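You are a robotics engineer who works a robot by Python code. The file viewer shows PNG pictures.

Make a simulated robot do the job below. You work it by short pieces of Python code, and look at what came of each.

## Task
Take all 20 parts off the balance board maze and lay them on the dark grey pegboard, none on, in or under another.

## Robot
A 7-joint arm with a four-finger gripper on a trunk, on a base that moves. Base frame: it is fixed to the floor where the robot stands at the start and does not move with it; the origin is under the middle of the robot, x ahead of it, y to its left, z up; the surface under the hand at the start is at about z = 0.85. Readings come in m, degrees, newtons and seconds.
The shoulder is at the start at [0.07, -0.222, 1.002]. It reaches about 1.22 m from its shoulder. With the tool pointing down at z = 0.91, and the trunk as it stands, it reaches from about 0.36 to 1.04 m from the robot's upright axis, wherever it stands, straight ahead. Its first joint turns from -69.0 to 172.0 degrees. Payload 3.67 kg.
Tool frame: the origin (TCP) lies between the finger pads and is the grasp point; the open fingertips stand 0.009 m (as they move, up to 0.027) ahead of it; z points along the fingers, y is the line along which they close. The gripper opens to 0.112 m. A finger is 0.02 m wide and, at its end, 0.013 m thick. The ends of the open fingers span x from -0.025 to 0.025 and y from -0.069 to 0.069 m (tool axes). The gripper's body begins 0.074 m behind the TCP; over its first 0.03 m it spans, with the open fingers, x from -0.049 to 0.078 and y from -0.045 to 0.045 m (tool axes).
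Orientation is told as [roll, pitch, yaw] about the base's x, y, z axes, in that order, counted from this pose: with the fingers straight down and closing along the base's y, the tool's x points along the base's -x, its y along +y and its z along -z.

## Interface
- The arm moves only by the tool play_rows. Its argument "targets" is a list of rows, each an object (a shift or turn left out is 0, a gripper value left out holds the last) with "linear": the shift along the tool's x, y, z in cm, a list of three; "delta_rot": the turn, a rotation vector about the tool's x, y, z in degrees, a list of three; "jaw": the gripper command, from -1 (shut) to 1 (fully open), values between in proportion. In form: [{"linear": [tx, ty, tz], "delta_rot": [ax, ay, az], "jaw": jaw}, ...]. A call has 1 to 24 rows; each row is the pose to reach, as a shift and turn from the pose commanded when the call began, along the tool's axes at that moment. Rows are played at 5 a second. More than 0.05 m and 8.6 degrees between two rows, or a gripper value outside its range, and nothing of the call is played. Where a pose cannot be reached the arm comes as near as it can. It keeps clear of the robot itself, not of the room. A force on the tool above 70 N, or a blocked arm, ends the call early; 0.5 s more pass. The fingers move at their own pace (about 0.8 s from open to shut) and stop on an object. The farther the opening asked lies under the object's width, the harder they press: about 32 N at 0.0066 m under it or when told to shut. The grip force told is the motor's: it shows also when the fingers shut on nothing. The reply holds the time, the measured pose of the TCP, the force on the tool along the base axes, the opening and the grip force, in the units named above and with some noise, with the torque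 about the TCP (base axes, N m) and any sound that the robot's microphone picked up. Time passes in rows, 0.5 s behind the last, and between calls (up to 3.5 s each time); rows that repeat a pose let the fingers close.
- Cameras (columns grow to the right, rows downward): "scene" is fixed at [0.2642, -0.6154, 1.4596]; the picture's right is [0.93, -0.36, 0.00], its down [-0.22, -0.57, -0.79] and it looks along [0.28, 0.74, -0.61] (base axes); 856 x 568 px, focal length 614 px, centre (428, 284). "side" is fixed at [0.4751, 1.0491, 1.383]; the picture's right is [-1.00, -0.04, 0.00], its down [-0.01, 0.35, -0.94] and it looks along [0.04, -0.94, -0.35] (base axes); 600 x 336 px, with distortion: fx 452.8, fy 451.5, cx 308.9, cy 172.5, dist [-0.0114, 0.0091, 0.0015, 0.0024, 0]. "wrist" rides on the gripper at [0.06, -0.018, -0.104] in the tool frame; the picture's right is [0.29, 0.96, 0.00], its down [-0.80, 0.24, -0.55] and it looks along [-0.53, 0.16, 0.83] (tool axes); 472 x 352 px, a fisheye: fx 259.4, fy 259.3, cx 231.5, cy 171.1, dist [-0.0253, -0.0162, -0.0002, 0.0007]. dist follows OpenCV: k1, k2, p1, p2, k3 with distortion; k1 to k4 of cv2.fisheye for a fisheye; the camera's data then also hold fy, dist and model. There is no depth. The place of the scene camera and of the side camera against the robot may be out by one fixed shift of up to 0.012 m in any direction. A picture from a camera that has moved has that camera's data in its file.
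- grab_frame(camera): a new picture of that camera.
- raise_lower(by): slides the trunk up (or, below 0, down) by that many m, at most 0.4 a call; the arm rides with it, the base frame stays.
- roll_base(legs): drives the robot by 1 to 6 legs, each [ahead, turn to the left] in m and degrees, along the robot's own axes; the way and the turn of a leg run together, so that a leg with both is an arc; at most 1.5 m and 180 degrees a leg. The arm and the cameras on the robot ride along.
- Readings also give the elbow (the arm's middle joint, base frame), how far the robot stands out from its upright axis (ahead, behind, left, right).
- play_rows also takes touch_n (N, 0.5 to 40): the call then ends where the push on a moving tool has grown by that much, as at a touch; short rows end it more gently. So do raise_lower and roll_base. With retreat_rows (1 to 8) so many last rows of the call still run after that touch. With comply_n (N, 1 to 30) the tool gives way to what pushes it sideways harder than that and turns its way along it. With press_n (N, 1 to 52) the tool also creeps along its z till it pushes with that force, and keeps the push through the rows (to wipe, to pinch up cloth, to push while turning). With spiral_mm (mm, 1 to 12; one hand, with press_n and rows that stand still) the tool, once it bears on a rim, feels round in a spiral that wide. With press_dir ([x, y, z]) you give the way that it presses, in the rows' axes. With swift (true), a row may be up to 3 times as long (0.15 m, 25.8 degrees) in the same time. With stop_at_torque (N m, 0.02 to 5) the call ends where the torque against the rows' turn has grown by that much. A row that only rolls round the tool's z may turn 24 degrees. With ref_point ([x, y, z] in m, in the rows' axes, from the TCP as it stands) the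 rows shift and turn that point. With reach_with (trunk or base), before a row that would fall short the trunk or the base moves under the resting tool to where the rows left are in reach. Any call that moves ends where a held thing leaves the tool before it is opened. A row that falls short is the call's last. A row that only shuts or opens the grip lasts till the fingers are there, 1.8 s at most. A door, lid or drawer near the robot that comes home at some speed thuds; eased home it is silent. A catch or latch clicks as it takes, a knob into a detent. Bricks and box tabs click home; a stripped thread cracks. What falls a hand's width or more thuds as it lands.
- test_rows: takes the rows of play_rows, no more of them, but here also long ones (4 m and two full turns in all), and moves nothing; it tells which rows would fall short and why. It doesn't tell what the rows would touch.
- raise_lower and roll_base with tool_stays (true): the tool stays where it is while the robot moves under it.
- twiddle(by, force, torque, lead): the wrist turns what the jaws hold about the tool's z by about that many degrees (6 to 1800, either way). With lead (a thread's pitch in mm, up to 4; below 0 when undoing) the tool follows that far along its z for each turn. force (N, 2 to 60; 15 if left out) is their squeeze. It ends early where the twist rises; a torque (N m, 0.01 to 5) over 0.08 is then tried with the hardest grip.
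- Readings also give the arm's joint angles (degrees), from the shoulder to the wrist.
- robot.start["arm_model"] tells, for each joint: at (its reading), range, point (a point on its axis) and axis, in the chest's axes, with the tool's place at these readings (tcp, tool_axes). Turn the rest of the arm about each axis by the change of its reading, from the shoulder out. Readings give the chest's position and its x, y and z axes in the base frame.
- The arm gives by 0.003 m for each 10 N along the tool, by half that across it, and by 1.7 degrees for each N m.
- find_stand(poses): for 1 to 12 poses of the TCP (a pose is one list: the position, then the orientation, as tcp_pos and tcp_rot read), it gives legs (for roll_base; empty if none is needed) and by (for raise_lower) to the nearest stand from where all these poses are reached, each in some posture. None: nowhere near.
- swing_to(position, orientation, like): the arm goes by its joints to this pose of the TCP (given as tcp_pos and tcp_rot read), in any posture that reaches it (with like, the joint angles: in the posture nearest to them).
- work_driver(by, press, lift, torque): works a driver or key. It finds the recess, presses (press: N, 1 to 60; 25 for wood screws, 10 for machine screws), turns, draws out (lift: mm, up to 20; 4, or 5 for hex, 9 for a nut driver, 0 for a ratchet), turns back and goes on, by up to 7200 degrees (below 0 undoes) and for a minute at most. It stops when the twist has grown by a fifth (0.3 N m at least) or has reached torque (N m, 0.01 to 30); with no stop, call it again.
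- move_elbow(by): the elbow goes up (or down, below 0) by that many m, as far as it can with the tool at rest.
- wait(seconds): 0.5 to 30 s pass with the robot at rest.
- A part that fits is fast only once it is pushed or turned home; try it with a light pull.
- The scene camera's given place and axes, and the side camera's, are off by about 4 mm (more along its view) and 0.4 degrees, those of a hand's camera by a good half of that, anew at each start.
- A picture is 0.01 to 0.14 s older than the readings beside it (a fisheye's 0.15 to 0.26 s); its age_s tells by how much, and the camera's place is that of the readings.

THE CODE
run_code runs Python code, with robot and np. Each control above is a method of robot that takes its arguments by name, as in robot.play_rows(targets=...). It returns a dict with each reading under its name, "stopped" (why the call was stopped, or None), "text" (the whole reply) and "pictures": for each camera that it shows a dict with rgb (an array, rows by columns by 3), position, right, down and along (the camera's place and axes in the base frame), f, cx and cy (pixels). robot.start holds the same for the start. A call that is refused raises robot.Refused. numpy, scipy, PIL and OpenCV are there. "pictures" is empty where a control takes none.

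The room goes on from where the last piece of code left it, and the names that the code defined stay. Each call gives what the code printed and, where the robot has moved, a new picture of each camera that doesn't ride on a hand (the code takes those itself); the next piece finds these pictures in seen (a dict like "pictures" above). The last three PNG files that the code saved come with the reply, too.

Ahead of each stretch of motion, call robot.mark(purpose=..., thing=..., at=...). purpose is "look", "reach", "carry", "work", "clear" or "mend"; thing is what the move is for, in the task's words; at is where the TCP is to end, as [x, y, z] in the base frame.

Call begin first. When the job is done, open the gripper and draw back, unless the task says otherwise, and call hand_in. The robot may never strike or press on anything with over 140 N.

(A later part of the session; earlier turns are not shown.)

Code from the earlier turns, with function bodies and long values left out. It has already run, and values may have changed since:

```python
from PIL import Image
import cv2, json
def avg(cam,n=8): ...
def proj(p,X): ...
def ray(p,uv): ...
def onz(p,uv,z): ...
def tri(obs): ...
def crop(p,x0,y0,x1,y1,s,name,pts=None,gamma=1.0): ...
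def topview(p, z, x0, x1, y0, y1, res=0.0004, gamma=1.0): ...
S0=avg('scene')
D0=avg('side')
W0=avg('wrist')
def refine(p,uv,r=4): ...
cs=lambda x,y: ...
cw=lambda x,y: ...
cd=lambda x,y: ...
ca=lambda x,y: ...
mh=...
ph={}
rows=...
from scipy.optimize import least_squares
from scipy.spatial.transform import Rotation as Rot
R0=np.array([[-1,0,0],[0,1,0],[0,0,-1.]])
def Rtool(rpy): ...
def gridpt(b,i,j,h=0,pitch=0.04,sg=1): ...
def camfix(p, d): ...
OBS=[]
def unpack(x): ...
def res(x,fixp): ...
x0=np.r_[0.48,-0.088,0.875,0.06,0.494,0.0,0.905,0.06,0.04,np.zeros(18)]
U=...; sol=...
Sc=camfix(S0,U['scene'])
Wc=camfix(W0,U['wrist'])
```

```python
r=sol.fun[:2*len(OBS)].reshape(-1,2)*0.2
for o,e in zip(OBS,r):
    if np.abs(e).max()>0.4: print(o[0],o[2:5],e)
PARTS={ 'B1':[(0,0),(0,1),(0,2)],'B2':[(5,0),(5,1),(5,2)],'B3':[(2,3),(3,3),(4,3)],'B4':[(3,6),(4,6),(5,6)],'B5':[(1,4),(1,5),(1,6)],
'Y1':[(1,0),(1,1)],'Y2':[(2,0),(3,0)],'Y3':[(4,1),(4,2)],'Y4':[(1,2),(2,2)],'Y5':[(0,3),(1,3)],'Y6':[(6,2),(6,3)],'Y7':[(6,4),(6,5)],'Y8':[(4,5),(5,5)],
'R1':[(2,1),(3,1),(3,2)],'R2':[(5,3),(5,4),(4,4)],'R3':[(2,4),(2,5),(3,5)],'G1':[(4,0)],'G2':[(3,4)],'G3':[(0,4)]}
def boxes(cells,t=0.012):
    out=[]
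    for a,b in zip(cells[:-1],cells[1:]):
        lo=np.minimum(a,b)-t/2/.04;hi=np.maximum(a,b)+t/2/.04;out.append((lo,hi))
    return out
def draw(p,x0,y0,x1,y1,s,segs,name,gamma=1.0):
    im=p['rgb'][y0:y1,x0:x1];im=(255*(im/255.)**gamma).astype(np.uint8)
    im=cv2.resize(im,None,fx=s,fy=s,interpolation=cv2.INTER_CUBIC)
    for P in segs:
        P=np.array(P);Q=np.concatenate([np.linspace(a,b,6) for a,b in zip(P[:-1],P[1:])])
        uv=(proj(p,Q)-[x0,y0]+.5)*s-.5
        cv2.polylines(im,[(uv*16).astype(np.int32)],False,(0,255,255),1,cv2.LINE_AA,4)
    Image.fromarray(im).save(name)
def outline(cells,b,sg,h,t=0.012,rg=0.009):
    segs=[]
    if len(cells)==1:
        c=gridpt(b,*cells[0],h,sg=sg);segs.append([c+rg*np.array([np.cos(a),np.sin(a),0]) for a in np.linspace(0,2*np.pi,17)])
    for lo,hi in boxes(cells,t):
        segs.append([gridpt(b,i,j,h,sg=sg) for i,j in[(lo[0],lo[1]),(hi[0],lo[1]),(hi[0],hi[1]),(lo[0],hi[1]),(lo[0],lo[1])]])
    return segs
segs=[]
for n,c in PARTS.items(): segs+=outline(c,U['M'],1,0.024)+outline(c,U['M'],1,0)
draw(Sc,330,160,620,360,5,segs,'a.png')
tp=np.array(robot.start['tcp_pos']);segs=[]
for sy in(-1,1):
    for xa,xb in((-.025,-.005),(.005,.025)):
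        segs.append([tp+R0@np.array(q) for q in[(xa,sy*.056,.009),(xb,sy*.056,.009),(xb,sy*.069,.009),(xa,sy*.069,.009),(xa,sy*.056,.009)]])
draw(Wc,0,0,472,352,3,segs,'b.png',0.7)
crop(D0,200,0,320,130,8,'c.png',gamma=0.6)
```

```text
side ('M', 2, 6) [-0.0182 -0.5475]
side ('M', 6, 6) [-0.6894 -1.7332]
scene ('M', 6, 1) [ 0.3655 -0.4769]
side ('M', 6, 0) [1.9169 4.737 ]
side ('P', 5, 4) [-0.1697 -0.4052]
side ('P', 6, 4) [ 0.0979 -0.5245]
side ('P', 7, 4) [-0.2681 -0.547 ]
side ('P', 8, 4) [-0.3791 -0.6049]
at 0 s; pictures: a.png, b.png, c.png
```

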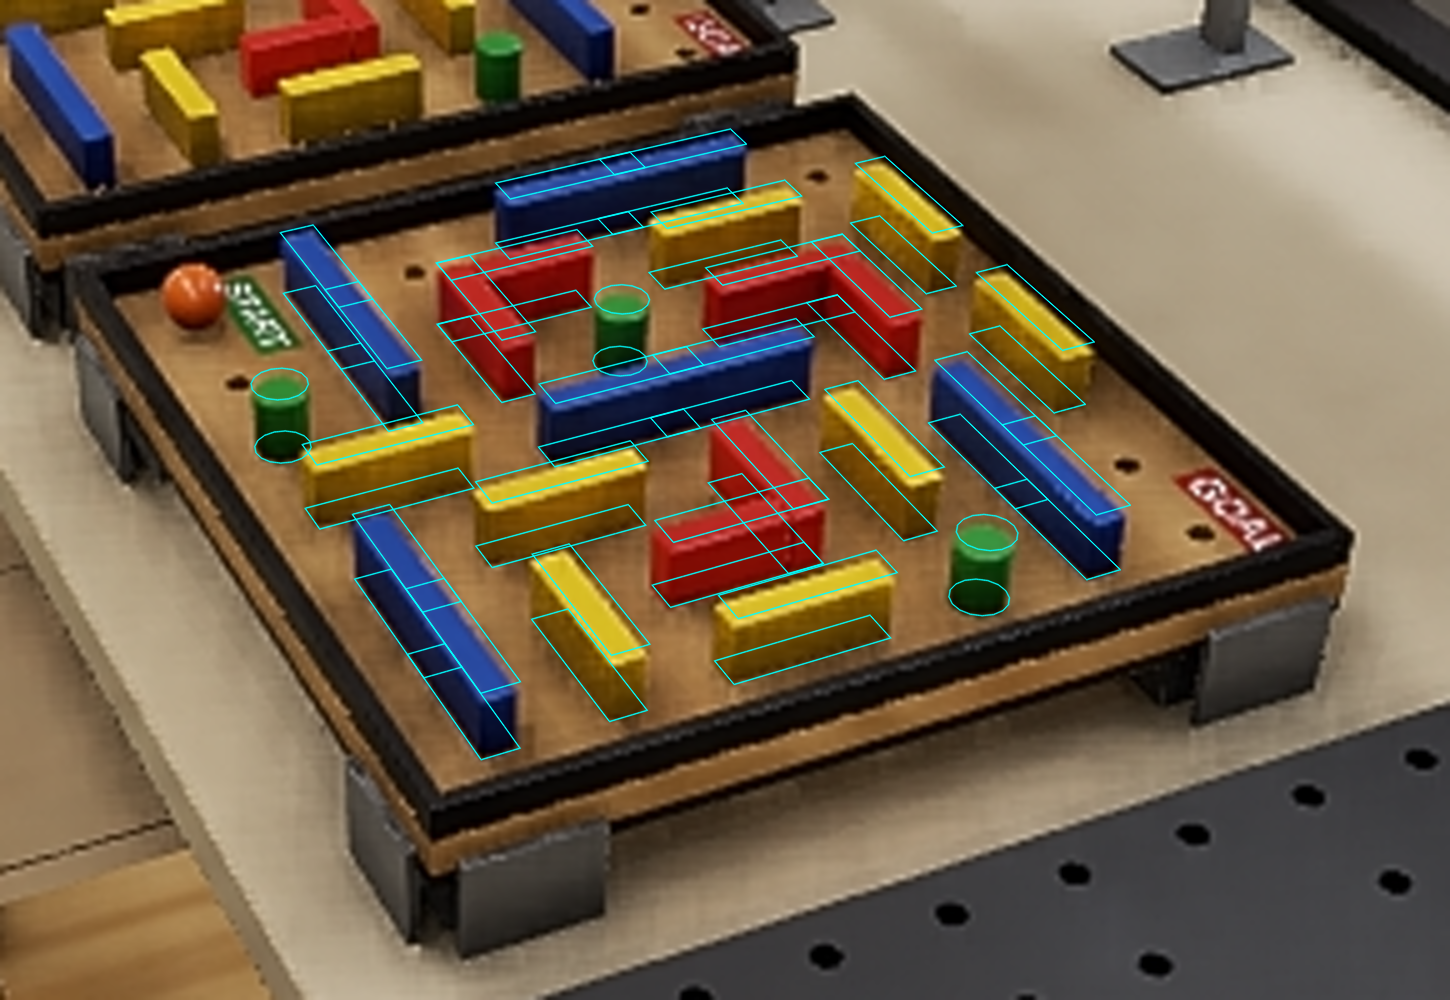

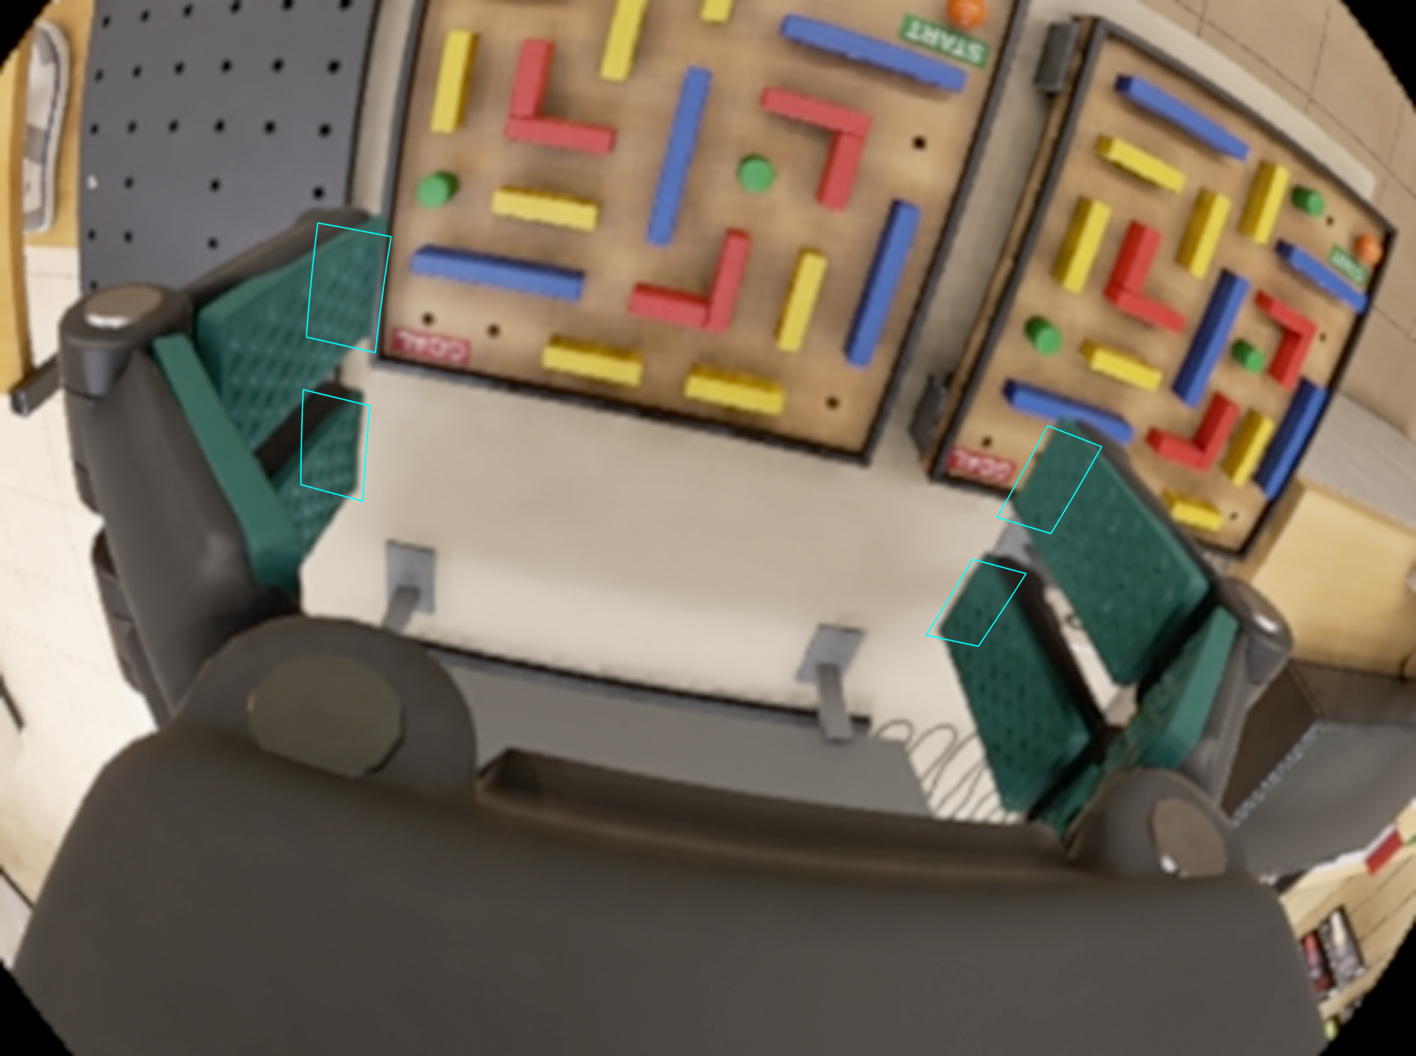

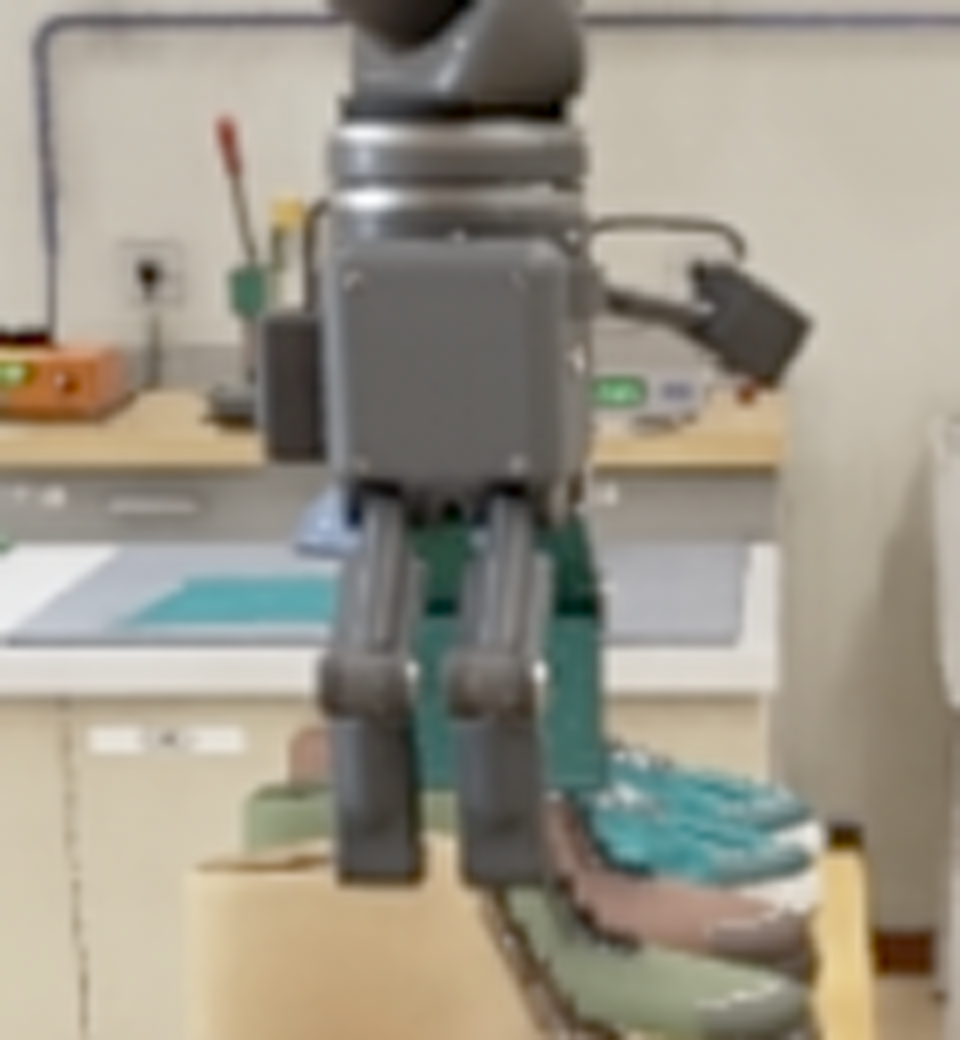

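```python
OBS=[o for o in OBS if not(o[0]=='side' and o[2:5]==('M',6,0))]
sol=least_squares(res,sol.x,args=(True,),x_scale=0.01,loss='soft_l1');U=unpack(sol.x);print(U,np.sqrt(np.mean(sol.fun**2)))
Sc=camfix(S0,U['scene']);Wc=camfix(W0,U['wrist']);Dc=camfix(D0,U['side'])
print('post',tri([(Sc,(592,492)),(Dc,(307.5,156))]),'post2',tri([(Sc,(820,392)),(Dc,(210,157))]))
print('sign',tri([(Sc,(505,120)),(Dc,(137,259))]))
print('screen',tri([(Sc,(770,52)),(Dc,(145,79))]))
print('ball',tri([(Sc,cs(193,295)),(Dc,cd(1099,558)),(Wc,cw(1290,13))]),gridpt(U['M'],0,6))
HOLES=set((i,-j) for (i,j) in ph)   # j as +y
shapes={}
for n,c in PARTS.items():
    if len(c)>1:
        m=min(c);key=tuple(sorted((a-m[0],b-m[1]) for a,b in c));shapes.setdefault(key,[]).append(n)
shapes[((0,0),)]=['G1','G2','G3','ball']
print(shapes)
sols=[]
def rec(free,cnt,pl):
    if len(sols)>200000: return
    if not free: sols.append(list(pl));return
    m=min(free)
    for k in cnt:
        if cnt[k]:
            cs_=[(m[0]+a,m[1]+b) for a,b in k]
            if all(c in free for c in cs_):
                cnt[k]-=1;pl.append((k,m));rec(free-set(cs_),cnt,pl);pl.pop();cnt[k]+=1
import time;t=time.time()
rec(frozenset(HOLES),{k:len(v) for k,v in shapes.items()},[]);print(len(sols),time.time()-t)
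```

```text
{'P': array([ 0.479 , -0.0915,  0.8665,  0.0599]), 'M': array([ 0.4937, -0.0004,  0.8943,  0.0606]), 'pitch': np.float64(0.03999998454298285), 'scene': array([-0.0054,  0.0063, -0.0002, -0.0035,  0.0008,  0.    ]), 'side': array([-0.004 , -0.0181, -0.0004, -0.0161,  0.0014, -0.0067]), 'wrist': array([ 0.0002,  0.    ,  0.0002,  0.0016,  0.0006, -0.0015])} 0.6090469314572775
post (array([ 0.5356, -0.3475,  0.9184]), [array([ 0.4, -0.2]), array([0.1, 0.1])]) post2 (array([ 0.8533, -0.3292,  0.9166]), [array([-1.4,  1. ]), array([-0.4, -0.4])])
sign (array([0.8003, 0.3808, 0.975 ]), [array([ 0.4, -0.4]), array([0.5, 0.4])])
screen (array([ 0.9234, -0.0508,  1.2141]), [array([-0.4,  0.7]), array([-0.2, -0.3])])
ball (array([0.4792, 0.2368, 0.9099]), [array([ 0.6, -1.4]), array([0.4, 0.9]), array([-1. , -0.8])]) [0.4792 0.2391 0.8943]
{((0, 0), (0, 1), (0, 2)): ['B1', 'B2', 'B5'], ((0, 0), (1, 0), (2, 0)): ['B3', 'B4'], ((0, 0), (0, 1)): ['Y1', 'Y3', 'Y6', 'Y7'], ((0, 0), (1, 0)): ['Y2', 'Y4', 'Y5', 'Y8'], ((0, 0), (1, 0), (1, 1)): ['R1'], ((0, 0), (1, -1), (1, 0)): ['R2'], ((0, 0), (0, 1), (1, 1)): ['R3'], ((0, 0),): ['G1', 'G2', 'G3', 'ball']}
200001 15.014896154403687
at 0 s; pictures: none, as the robot has not moved
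```

```python
from scipy.optimize import linear_sum_assignment
sols=[];fixed={'ball':(5,-2)};gs=[(0,0),(5,0),(5,-4)]
cnt={k:len(v) for k,v in shapes.items() if len(k)>1}
rec(frozenset(HOLES-set(gs)-{(5,-2)}),cnt,[]);print(len(sols))
PARTS['ball']=[(0,6)]
def assign(s):
    tot=0;out={}
    for k,names in shapes.items():
        if len(k)==1: names=names[:3];ms=gs
        else: ms=[m for kk,m in s if kk==k]
        C=np.array([[np.linalg.norm(gridpt(U['M'],*min(PARTS[n]))[:2]-gridpt(U['P'],*m)[:2]) for m in ms] for n in names])
        a,b=linear_sum_assignment(C);tot+=C[a,b].sum()
        for x,y in zip(a,b): out[names[x]]=tuple(np.array(ms[y])-min(PARTS[names[x]]))
    return tot,out
best=min((assign(s) for s in sols[:4000]),key=lambda t:t[0]);SH=best[1];SH['ball']=(5,-8);print(best[0])
G=[['  . ']*9 for _ in range(6)]
for n,c in PARTS.items():
    for i,j in c: G[-(j+SH[n][1])][i+SH[n][0]]='%4s'%n
for g in G: print(' '.join(g))

CP=np.array(robot.start['tcp_pos']);CR=Rtool(robot.start['tcp_rot']);LAST=robot.start
def jw(w): return float(np.clip(w/0.056-1,-1,1))
def mkrows(ps):
    rows=[]
    for p,R,w in ps:
        r={'linear':[float(x) for x in CR.T@(np.array(p)-CP)*100],'delta_rot':[float(x) for x in Rot.from_matrix(CR.T@R).as_rotvec(degrees=True)]}
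        if w is not None: r['jaw']=jw(w)
        rows.append(r)
    return rows
def show(r):
    print('t',r['time_s'],'pos',r['tcp_pos'],'rot',r['tcp_rot'],'F',r['contact_force'],'M',r['moment'],'w',r['grip_width'],'gf',r['grasp_force'],'stop',r['stopped'])
def play(ps,**k):
    global CP,CR,LAST
    r=robot.play_rows(targets=mkrows(ps),**k);LAST=r
    if r['stopped']: CP=np.array(r['tcp_pos']);CR=Rtool(r['tcp_rot']);print(r['text'])
    else: CP=np.array(ps[-1][0],float);CR=ps[-1][1]
    show(r);return r
def ease(n): 
    s=np.arange(1,n+1)/n;return 0.5-0.5*np.cos(np.pi*s)
YM=np.degrees(U['M'][3])
g=gridpt(U['M'],3,3,0.031);print(g)
tgt=g+[0,0,0.115]
ps=[(CP+(tgt-CP)*s,Rtool([0,0,YM*s]),0.112+(0.026-0.112)*min(1,s*1.3)) for s in ease(7)]
print(robot.test_rows(targets=mkrows([(gridpt(U[b],i,j,0.031),Rtool([0,0,y]),None) for b,i,j,y in[('M',3,3,3),('M',0,6,3),('M',0,0,3),('P',0,0,3),('P',1,-5,3),('P',8,-5,3),('M',6,6,3),('M',0,6,-87),('P',1,-5,-87),('P',8,-5,-87),('M',6,6,-87)]]))['text'])
robot.mark(purpose='reach',thing='middle blue wall of the maze',at=[float(x) for x in g])
r=play(ps);print(r['text']);print(r['pictures'].keys())
W1=avg('wrist',4);D1=avg('side',4)
crop(W1,0,0,472,352,3,'a.png',gamma=0.8);crop(D1,200,60,320,220,7,'b.png',gamma=0.6)
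print({k:v for k,v in W1.items() if k!='rgb'})
```

```text
20204
5.572070321705194
  G3   Y5   Y5   Y2   Y2   G1   Y8   Y8   Y7
  .    R3   R3   R2   R2   .    Y3   Y6   Y7
  .    R3   Y1   B1   R2 ball   Y3   Y6   B2
  .    .    Y1   B1   B5   .    .    R1   B2
  .    Y4   Y4   B1   B5   G2   R1   R1   B2
  .    B3   B3   B3   B5   .    B4   B4   B4
[0.6062 0.1266 0.9253]
every row is in reach
t 1.9 pos [0.6056, 0.1284, 1.0395] rot [0.3, 0.0, 3.4] F [0.1, -0.6, 0.1] M [-0.01, 0.01, -0.01] w 0.0258 gf 0.1 stop None
time_s: 1.9
tcp_pos: [0.6056, 0.1284, 1.0395]
tcp_rot: [0.3, 0.0, 3.4]
contact_force: [0.1, -0.6, 0.1]
moment: [-0.01, 0.01, -0.01]
grip_width: 0.0258
grasp_force: 0.1
joint angles: [159.3, -5.0, 37.1, 101.5, -9.6, -59.2, 38.1]
elbow: [0.2806, -0.1551, 1.475]
joints allow a turn about the tool's z of: [40.0, -250.0]
trunk travel left (down, up): [-0.45, 0.39]
robot x, y, heading: [0.0012, -0.0007, -0.0]
stands out: [0.674, 0.28, 0.3, 0.3]
chest position: [0.001, -0.0006, 1.002]
chest axes: [[1.0, 0.0, -0.0003], [0.0, 1.0, -0.0001], [0.0003, 0.0001, 1.0]]
dict_keys([])
{'position': array([0.5456, 0.1061, 1.1436]), 'right': array([-0.3445,  0.9388,  0.0042]), 'down': array([0.7821, 0.2844, 0.5544]), 'along': array([ 0.5193,  0.1943, -0.8322]), 'f': 259.4, 'cx': 231.5, 'cy': 171.1, 'fy': 259.3, 'dist': array([-0.0253, -0.0162, -0.0002,  0.0007]), 'model': 'fisheye', 'age_s': 0.213}
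at 2 s; pictures: scene, side, a.png, b.png
```

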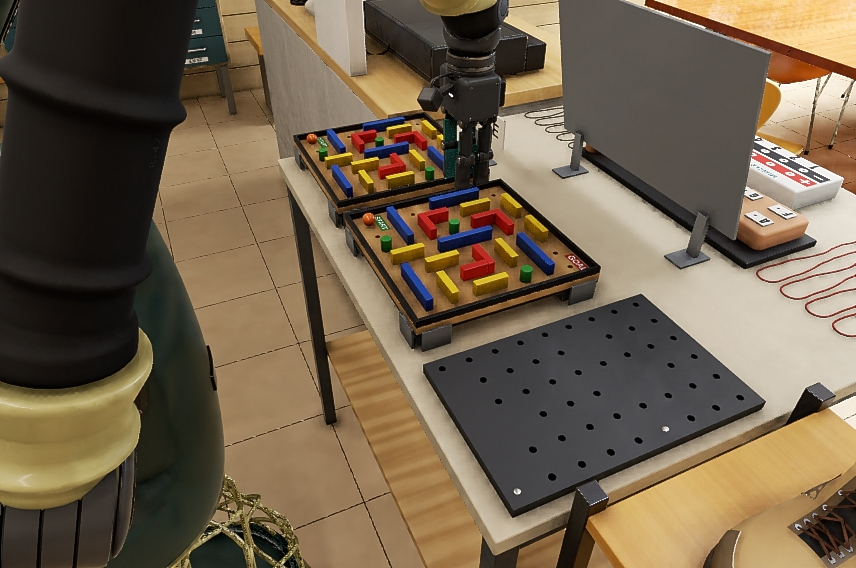

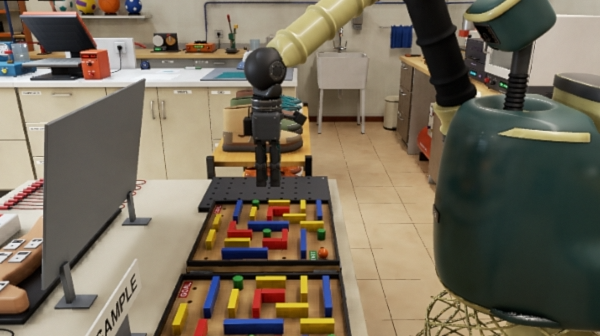

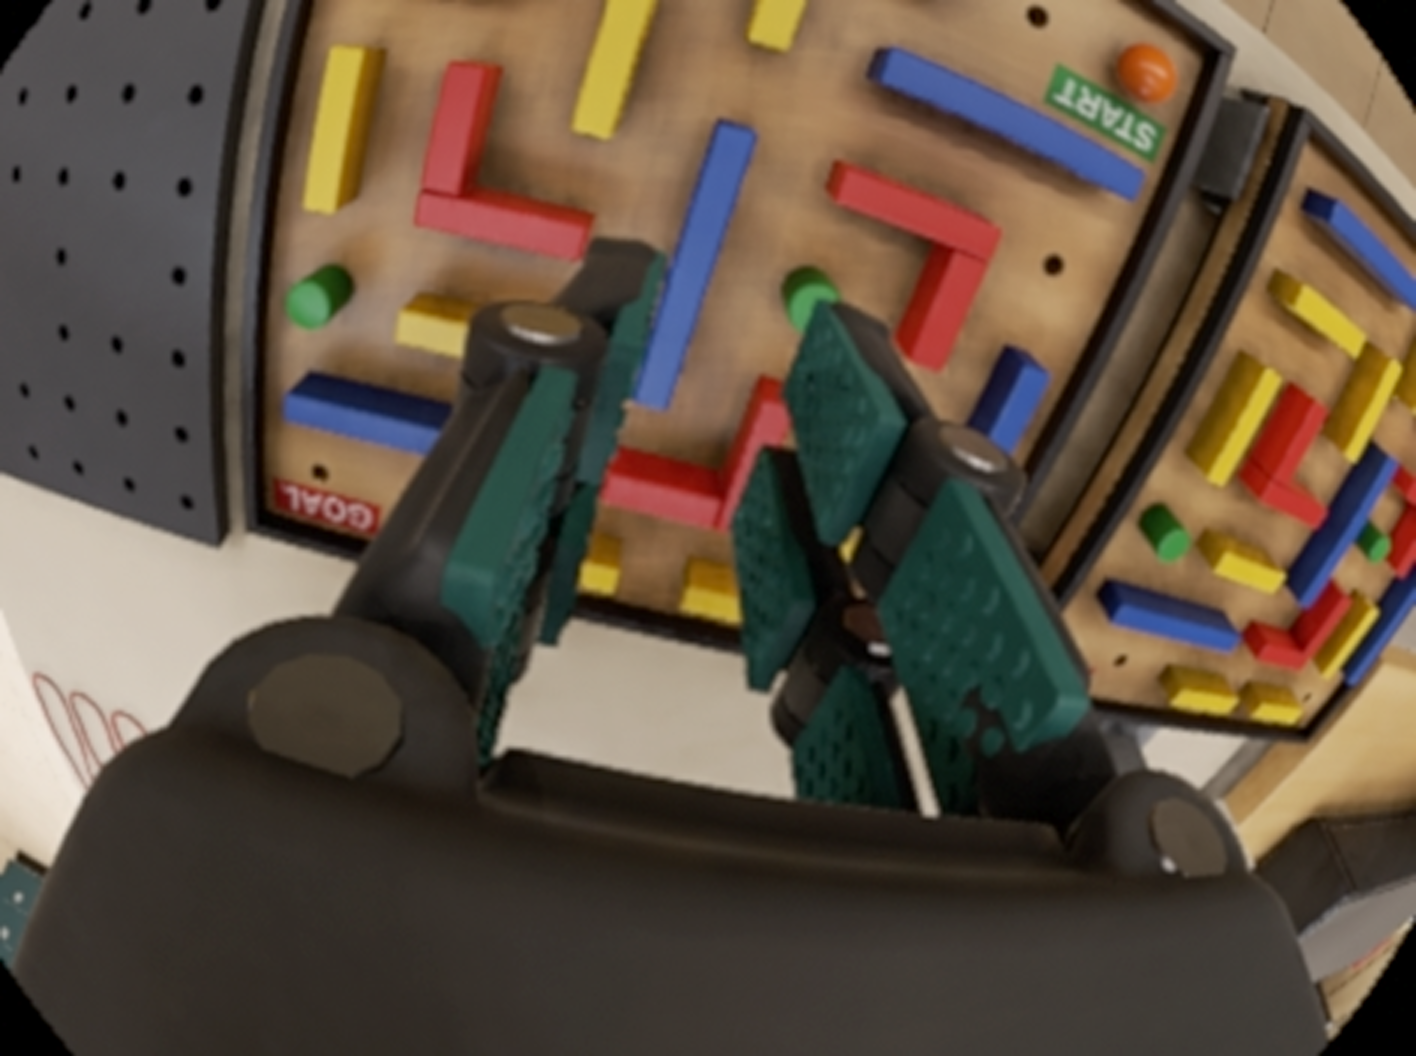

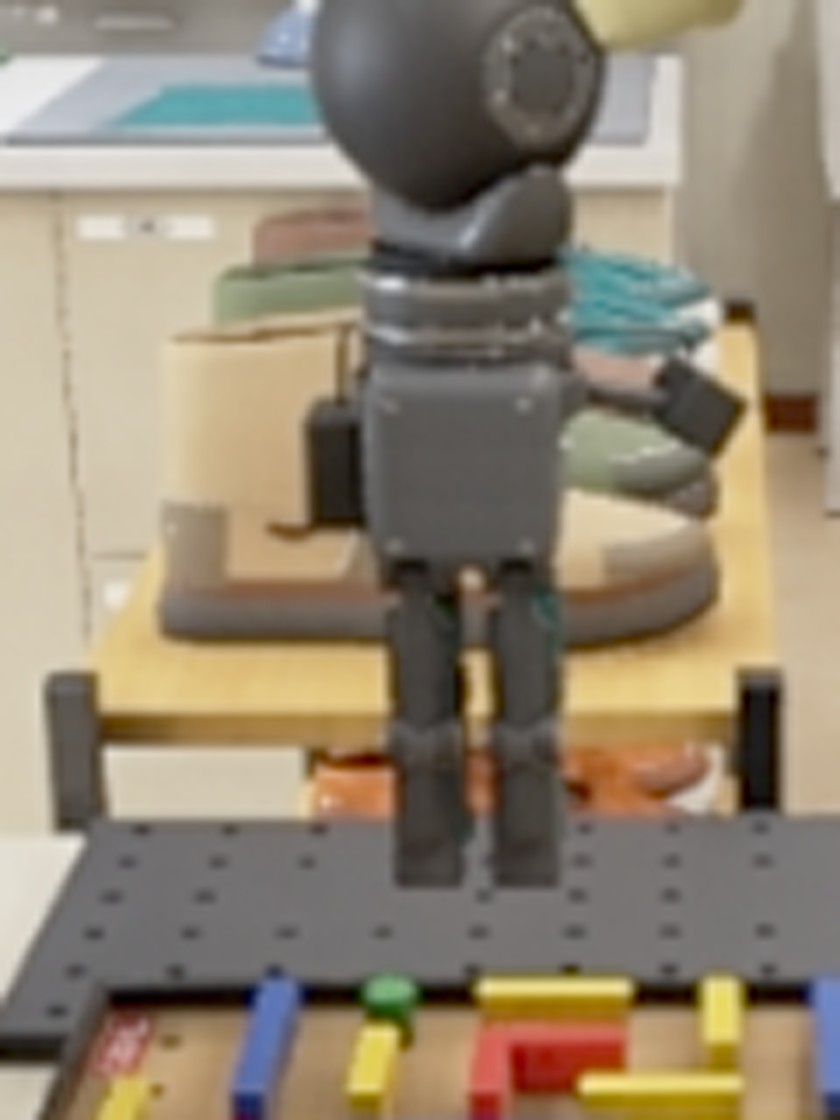

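```python
MFREE={(2,6),(6,6),(6,1),(6,0),(0,5)};PFREE=set(ph)
def findhole(pc,p,X,rad=0.004,maxd=3.0):
    uv=proj(pc,X)[0];ring=lambda k:proj(pc,[X+k*rad*np.array([np.cos(a),np.sin(a),0]) for a in np.linspace(0,2*np.pi,16,endpoint=False)])
    rr=np.linalg.norm(ring(1)-uv,axis=1).max();r=int(np.ceil(rr+2))
    H,W=p['rgb'].shape[:2]
    if not(r+4<uv[0]<W-r-4 and r+4<uv[1]<H-r-4): return None
    if (X-pc['position'])@pc['along']<0.02: return None
    with np.errstate(all='ignore'):
        try: q=refine(p,uv,r)
        except Exception: return None
    if not np.all(np.isfinite(q)) or np.linalg.norm(q-uv)>maxd: return None
    g=p['rgb'].astype(np.float32).mean(2);Q=(ring(2.0)-uv+q).astype(np.float32)
    v=cv2.remap(g,Q[:,0:1],Q[:,1:2],cv2.INTER_LINEAR).ravel();c=g[int(round(q[1])),int(round(q[0]))]
    if v.min()<0.72*np.median(v) or v.max()>1.3*np.median(v) or c>0.6*np.median(v) or np.median(v)<35: return None
    return q
def addobs(p,cam='wrist',maxd=3.0):
    pc=camfix(p,U[cam]);n=[]
    for b,S,sg in(('M',MFREE,1),('P',PFREE,-1)):
        for i,j in S:
            q=findhole(pc,p,gridpt(U[b],i,j,sg=sg),maxd=maxd)
            if q is not None: OBS.append((cam,p,b,i,j,q));n.append((b,i,j))
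    return n
def refit(verbose=True):
    global sol,U,Sc,Dc
    sol=least_squares(res,sol.x,args=(True,),x_scale=0.01,loss='soft_l1');U=unpack(sol.x)
    print({k:U[k] for k in('P','M','wrist')},np.sqrt(np.mean(sol.fun**2)))
    Sc=camfix(S0,U['scene']);Dc=camfix(D0,U['side'])
    r=sol.fun[:2*len(OBS)].reshape(-1,2)*0.2
    if verbose:
        for o,e in zip(OBS,r):
            if np.abs(e).max()>0.6: print(o[0],o[2:5],e)
print(addobs(W1));refit()
W1c=camfix(W1,U['wrist']);tp=np.array(LAST['tcp_pos']);TR=Rtool(LAST['tcp_rot'])
def totool(pc,uv,axis,val,tp,TR):
    o=TR.T@(pc['position']-tp);d=TR.T@ray(pc,uv)[0];return o+d*(val-o[axis])/d[axis]
for uv,x in[((822,303),.025),((784,378),.005),((765,448),-.005),((733,515),-.025),((667,252),.025)]:
    uv=np.array(uv)/3-.5;print(totool(W1c,uv,0,x,tp,TR),totool(W1c,uv,1,.0129,tp,TR))
print('cam in tool',TR.T@(W1['position']-tp),Rtool([0,0,0]).T@(W0['position']-robot.start['tcp_pos']))
segs=[]
for n,c in PARTS.items():
    if n!='ball': segs+=outline(c,U['M'],1,0.020)
for sy in(-1,1):
    for xa,xb in((-.025,-.005),(.005,.025)):
        segs.append([tp+TR@np.array(q) for q in[(xa,sy*.0129,.027),(xb,sy*.0129,.027),(xb,sy*.0259,.027),(xa,sy*.0259,.027),(xa,sy*.0129,.027)]])
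draw(W1c,60,0,400,220,4,segs,'a.png',0.8)
draw(Dc,230,130,310,230,10,segs[-4:],'b.png',0.6)
draw(camfix(seen['scene'],U['scene']),420,110,520,210,10,segs[-4:],'c.png',0.6)
draw(camfix(D1,U['side']),230,130,310,230,10,segs[-4:],'b.png',0.6)
```

```text
[('M', 2, 6), ('P', 4, 0), ('P', 3, 1), ('P', 8, 0), ('P', 8, 3), ('P', 6, 2), ('P', 7, 1), ('P', 4, 2), ('P', 3, 0), ('P', 5, 0), ('P', 8, 2), ('P', 6, 1), ('P', 7, 0), ('P', 3, 2), ('P', 4, 1), ('P', 5, 2), ('P', 8, 1), ('P', 7, 2), ('P', 6, 0)]
{'P': array([ 0.4772, -0.091 ,  0.8668,  0.0588]), 'M': array([ 0.4918, -0.0001,  0.8949,  0.0587]), 'wrist': array([ 0.0001, -0.0014, -0.0007,  0.0009,  0.0008, -0.0001])} 0.6951189526318948
side ('M', 6, 6) [-0.0729 -0.9895]
side ('P', 8, 0) [0.0916 0.6645]
wrist ('M', 2, 6) [-1.0748 -0.133 ]
[0.025  0.0188 0.0424] [0.031  0.0129 0.0193]
[0.005  0.0185 0.0483] [0.0137 0.0129 0.0254]
[-0.005   0.0164  0.0334] [0.0018 0.0129 0.0197]
[-0.025   0.0164  0.0378] [-0.0163  0.0129  0.0238]
[ 0.025  -0.0131  0.0459] [-0.1557  0.0129  0.764 ]
cam in tool [ 0.0612 -0.0182 -0.1042] [ 0.0612 -0.0194 -0.1028]
at 2 s; pictures: a.png, c.png, b.png
```

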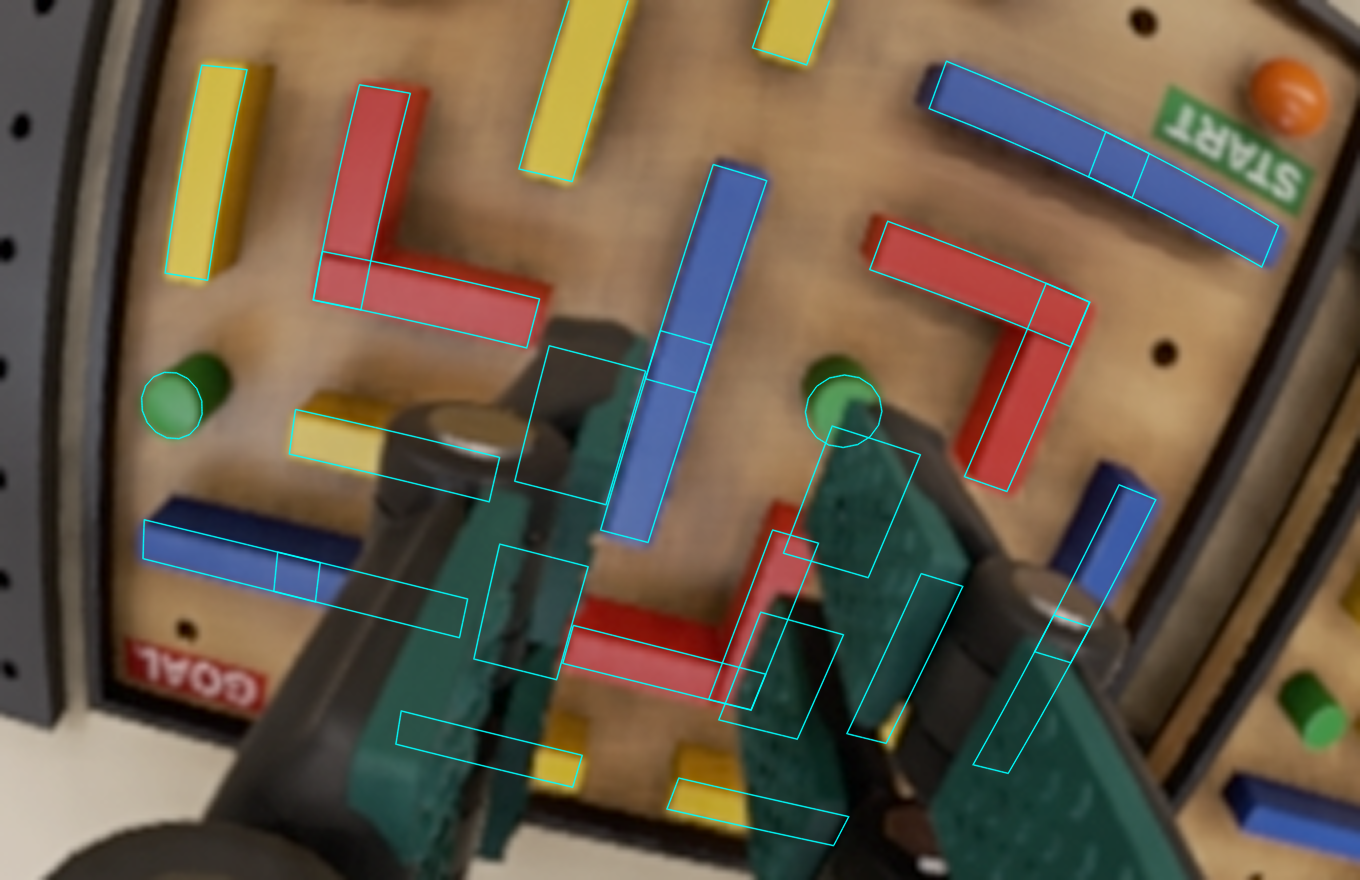

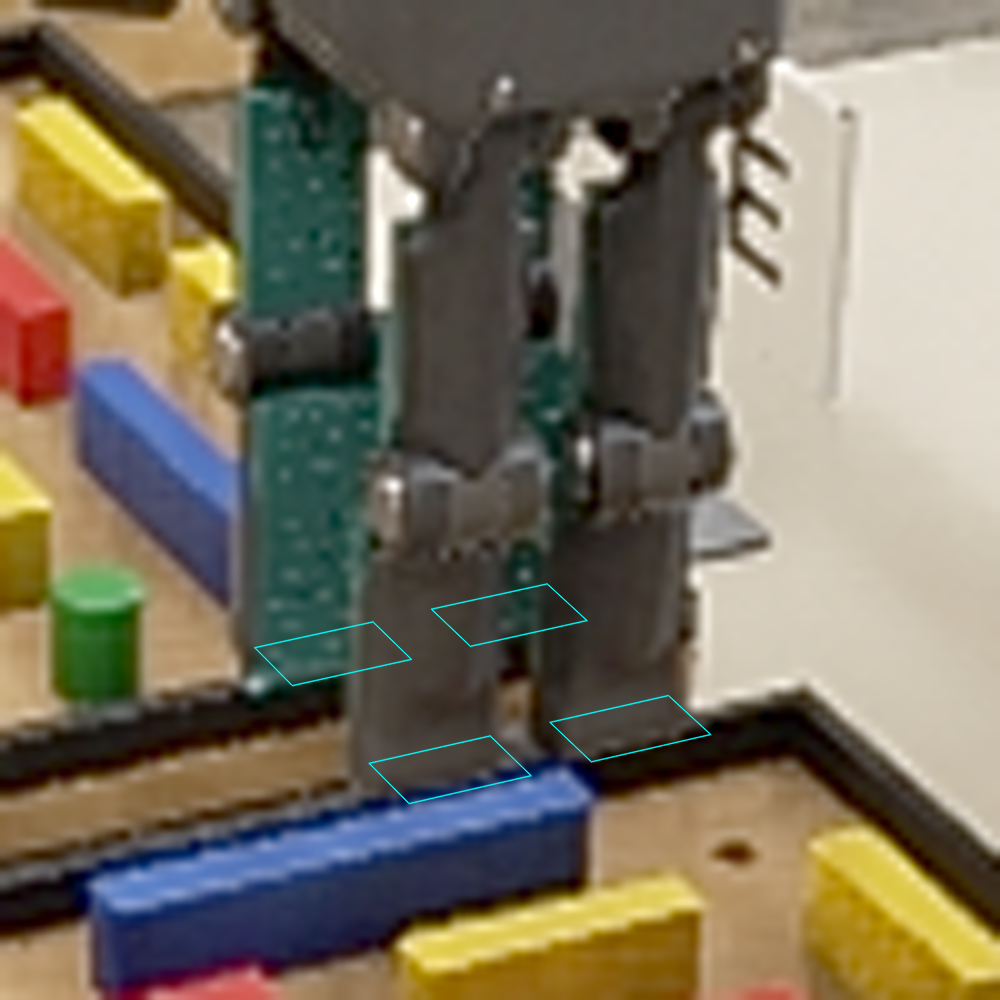

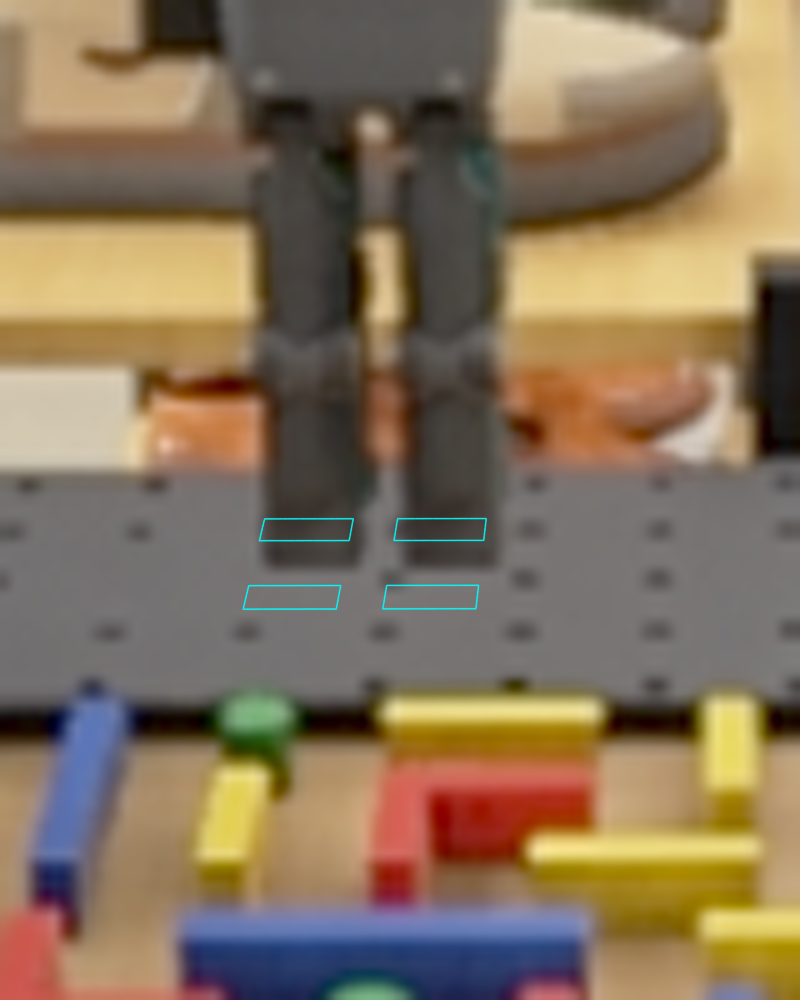

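```python
for i in range(5):
    w=robot.grab_frame(camera='wrist');p=w['pictures']['wrist'];print(p['position'],p['along'],p['right'])
print(w['text'],w['taken'])
S1=avg('scene',6);W1=avg('wrist',8)
crop(W1,170,70,330,250,7,'a.png',gamma=0.55)
crop(W0,300,125,430,285,7,'b.png',gamma=0.55)
crop(W0,40,55,150,215,7,'c.png',gamma=0.55)
```

```text
[0.5456 0.1061 1.1436] [ 0.5193  0.1943 -0.8322] [-0.3445  0.9388  0.0042]
[0.5456 0.1061 1.1436] [ 0.5193  0.1943 -0.8322] [-0.3445  0.9388  0.0042]
[0.5456 0.1061 1.1436] [ 0.5193  0.1943 -0.8322] [-0.3445  0.9388  0.0042]
[0.5456 0.1061 1.1436] [ 0.5193  0.1943 -0.8322] [-0.3445  0.9388  0.0042]
[0.5456 0.1061 1.1436] [ 0.5193  0.1943 -0.8322] [-0.3445  0.9388  0.0042]
taken
at 2 s; pictures: a.png, b.png, c.png
```

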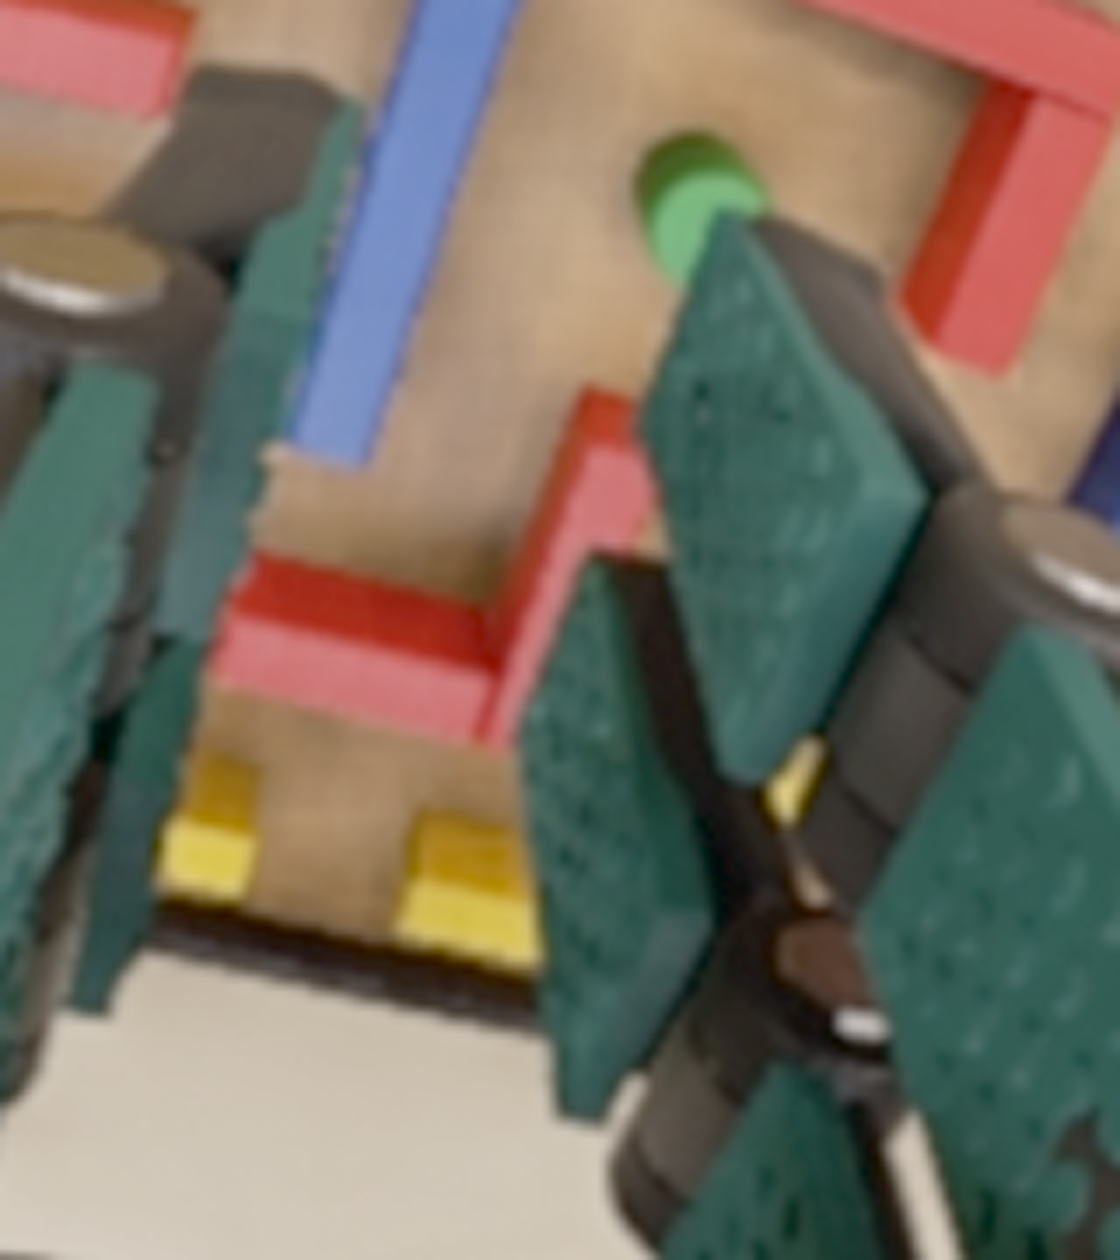

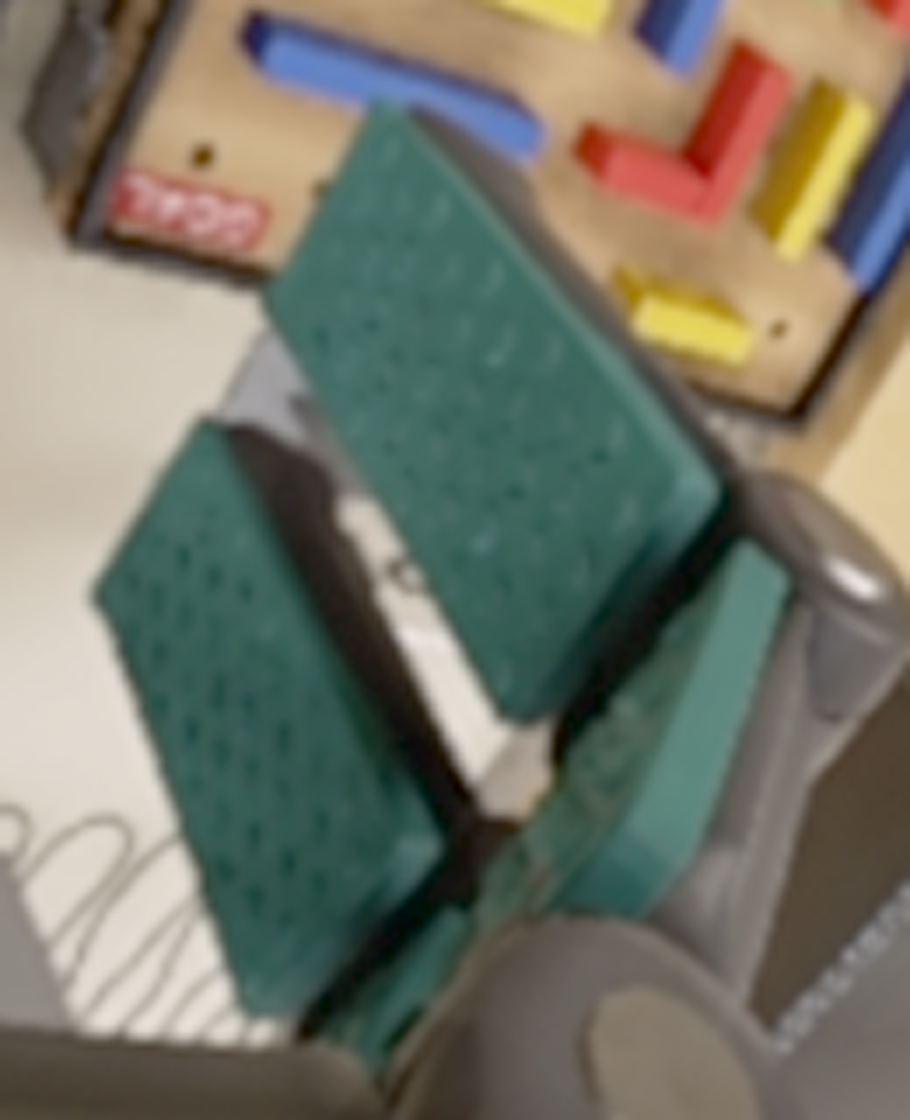

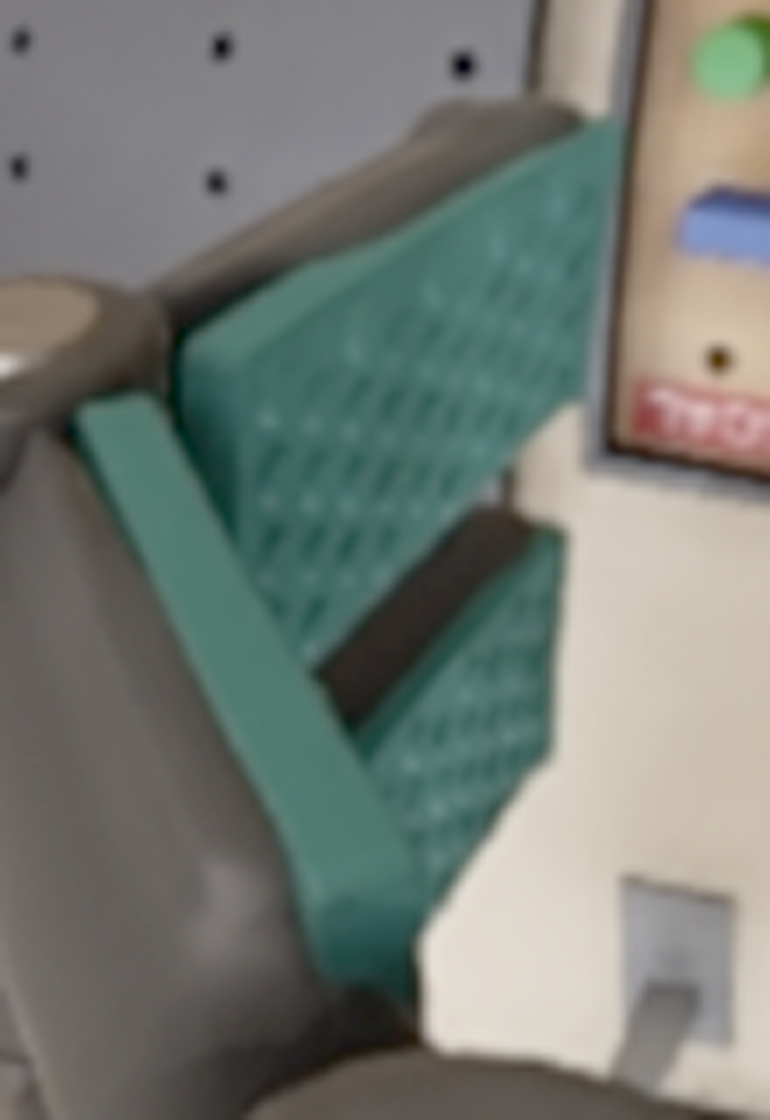

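```python
r=robot.wait(seconds=0.5);show(r);LAST=r
p=robot.grab_frame(camera='wrist')['pictures']['wrist'];tp=np.array(r['tcp_pos']);TR=Rtool(r['tcp_rot'])
print(p['position'],TR.T@(p['position']-tp),TR.T@p['along'],TR.T@p['right'],R0.T@W0['along'],R0.T@W0['right'])
WT=dict(W0);WT['position']=np.array([0.060,-0.018,-0.104])
for k in('right','down','along'): WT[k]=R0.T@W0[k]
c7=lambda o,x,y:(o[0]+(x+.5)/7-.5,o[1]+(y+.5)/7-.5)
FP=[] # state, side, finger centre x, edge sign, base?, uv
for st,sy,o,L in[(0,1,(300,125),[(1,1,0,372,98),(1,-1,0,262,295),(-1,1,0,200,422),(-1,-1,0,90,597),(1,1,1,682,497),(1,-1,1,503,718),(-1,1,1,400,845),(-1,-1,1,245,1015)]),
 (0,-1,(40,55),[(1,1,0,625,118),(1,-1,0,590,398),(-1,1,0,566,532),(-1,-1,0,552,760),(1,1,1,238,375)]),
 (1,1,(170,70),[(1,1,0,716,207),(1,-1,0,638,425),(-1,1,0,592,553),(-1,-1,0,518,738),(1,1,1,868,495),(1,-1,1,722,778),(-1,1,1,672,915),(-1,-1,1,558,1115)]),
 (1,-1,(170,70),[(1,1,0,365,103),(-1,-1,1,107,1015),(1,1,1,305,320),(1,-1,1,205,640)])]:
    for f,e,b,x,y in L: FP.append((st,sy,f,e,b,c7(o,x,y)))
def fres(x):
    pc=camfix(WT,x[:6]);z0,z1,L,a,dy=x[6:11];r=[]
    for st,sy,f,e,b,uv in FP:
        X=[f*.015+e*a,sy*((.1121,.0258)[st]/2+dy),(z0,z1)[st]-b*L]
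        r+=list((proj(pc,X)[0]-uv)/0.7)
    return np.r_[r,x[:3]/.003,x[3:6]/.005,(z0-.009)/.001,dy/.001]
s=least_squares(fres,np.r_[np.zeros(6),.009,.026,.035,.01,0],x_scale=.01,loss='soft_l1');print(s.x,np.sqrt(np.mean(s.fun**2)))
print(np.sqrt(np.diag(np.linalg.inv(s.jac.T@s.jac))));print(camfix(WT,s.x[:6])['position']);print(np.round(s.fun[:2*len(FP)].reshape(-1,2).T*.7,1))
```

```text
t 2.4 pos [0.6055, 0.1282, 1.04] rot [0.3, -0.1, 3.4] F [0.7, 0.3, 0.3] M [0.0, -0.03, -0.02] w 0.0258 gf 0.1 stop None
[0.5455 0.1059 1.1441] [ 0.061  -0.0182 -0.1043] [-0.5287  0.1589  0.8338] [0.2882 0.9575 0.0003] [-0.5318  0.16    0.8316] [0.2883 0.9575 0.0002]
[-0.0012  0.0018  0.0013  0.0093  0.0024  0.0015  0.009   0.0277  0.0471  0.0095  0.002 ] 1.6070421352085043
[0.0005 0.0008 0.001  0.0049 0.0037 0.0023 0.001  0.0011 0.0006 0.0002 0.0002]
[ 0.0575 -0.0185 -0.1039]
[[ 0.1  0.  -0.   0.9 -0.8 -0.7  0.1  0.  -1.5 -1.7 -0.3 -0.6  1.1  1.4  0.7  0.8  1.  -1.7  0.5 -2.  -0.4 -2.8  1.2  0.1  1.7]
 [ 0.   1.2 -1.4 -1.8 -1.8  1.5  0.6  1.6  1.8 -1.2 -0.6 -2.3  0.1  1.1  0.7 -1.  -1.1 -1.2 -1.1 -0.4  0.9 -0.2  1.6  1.2  0.3]]
at 2 s; pictures: scene, side
```

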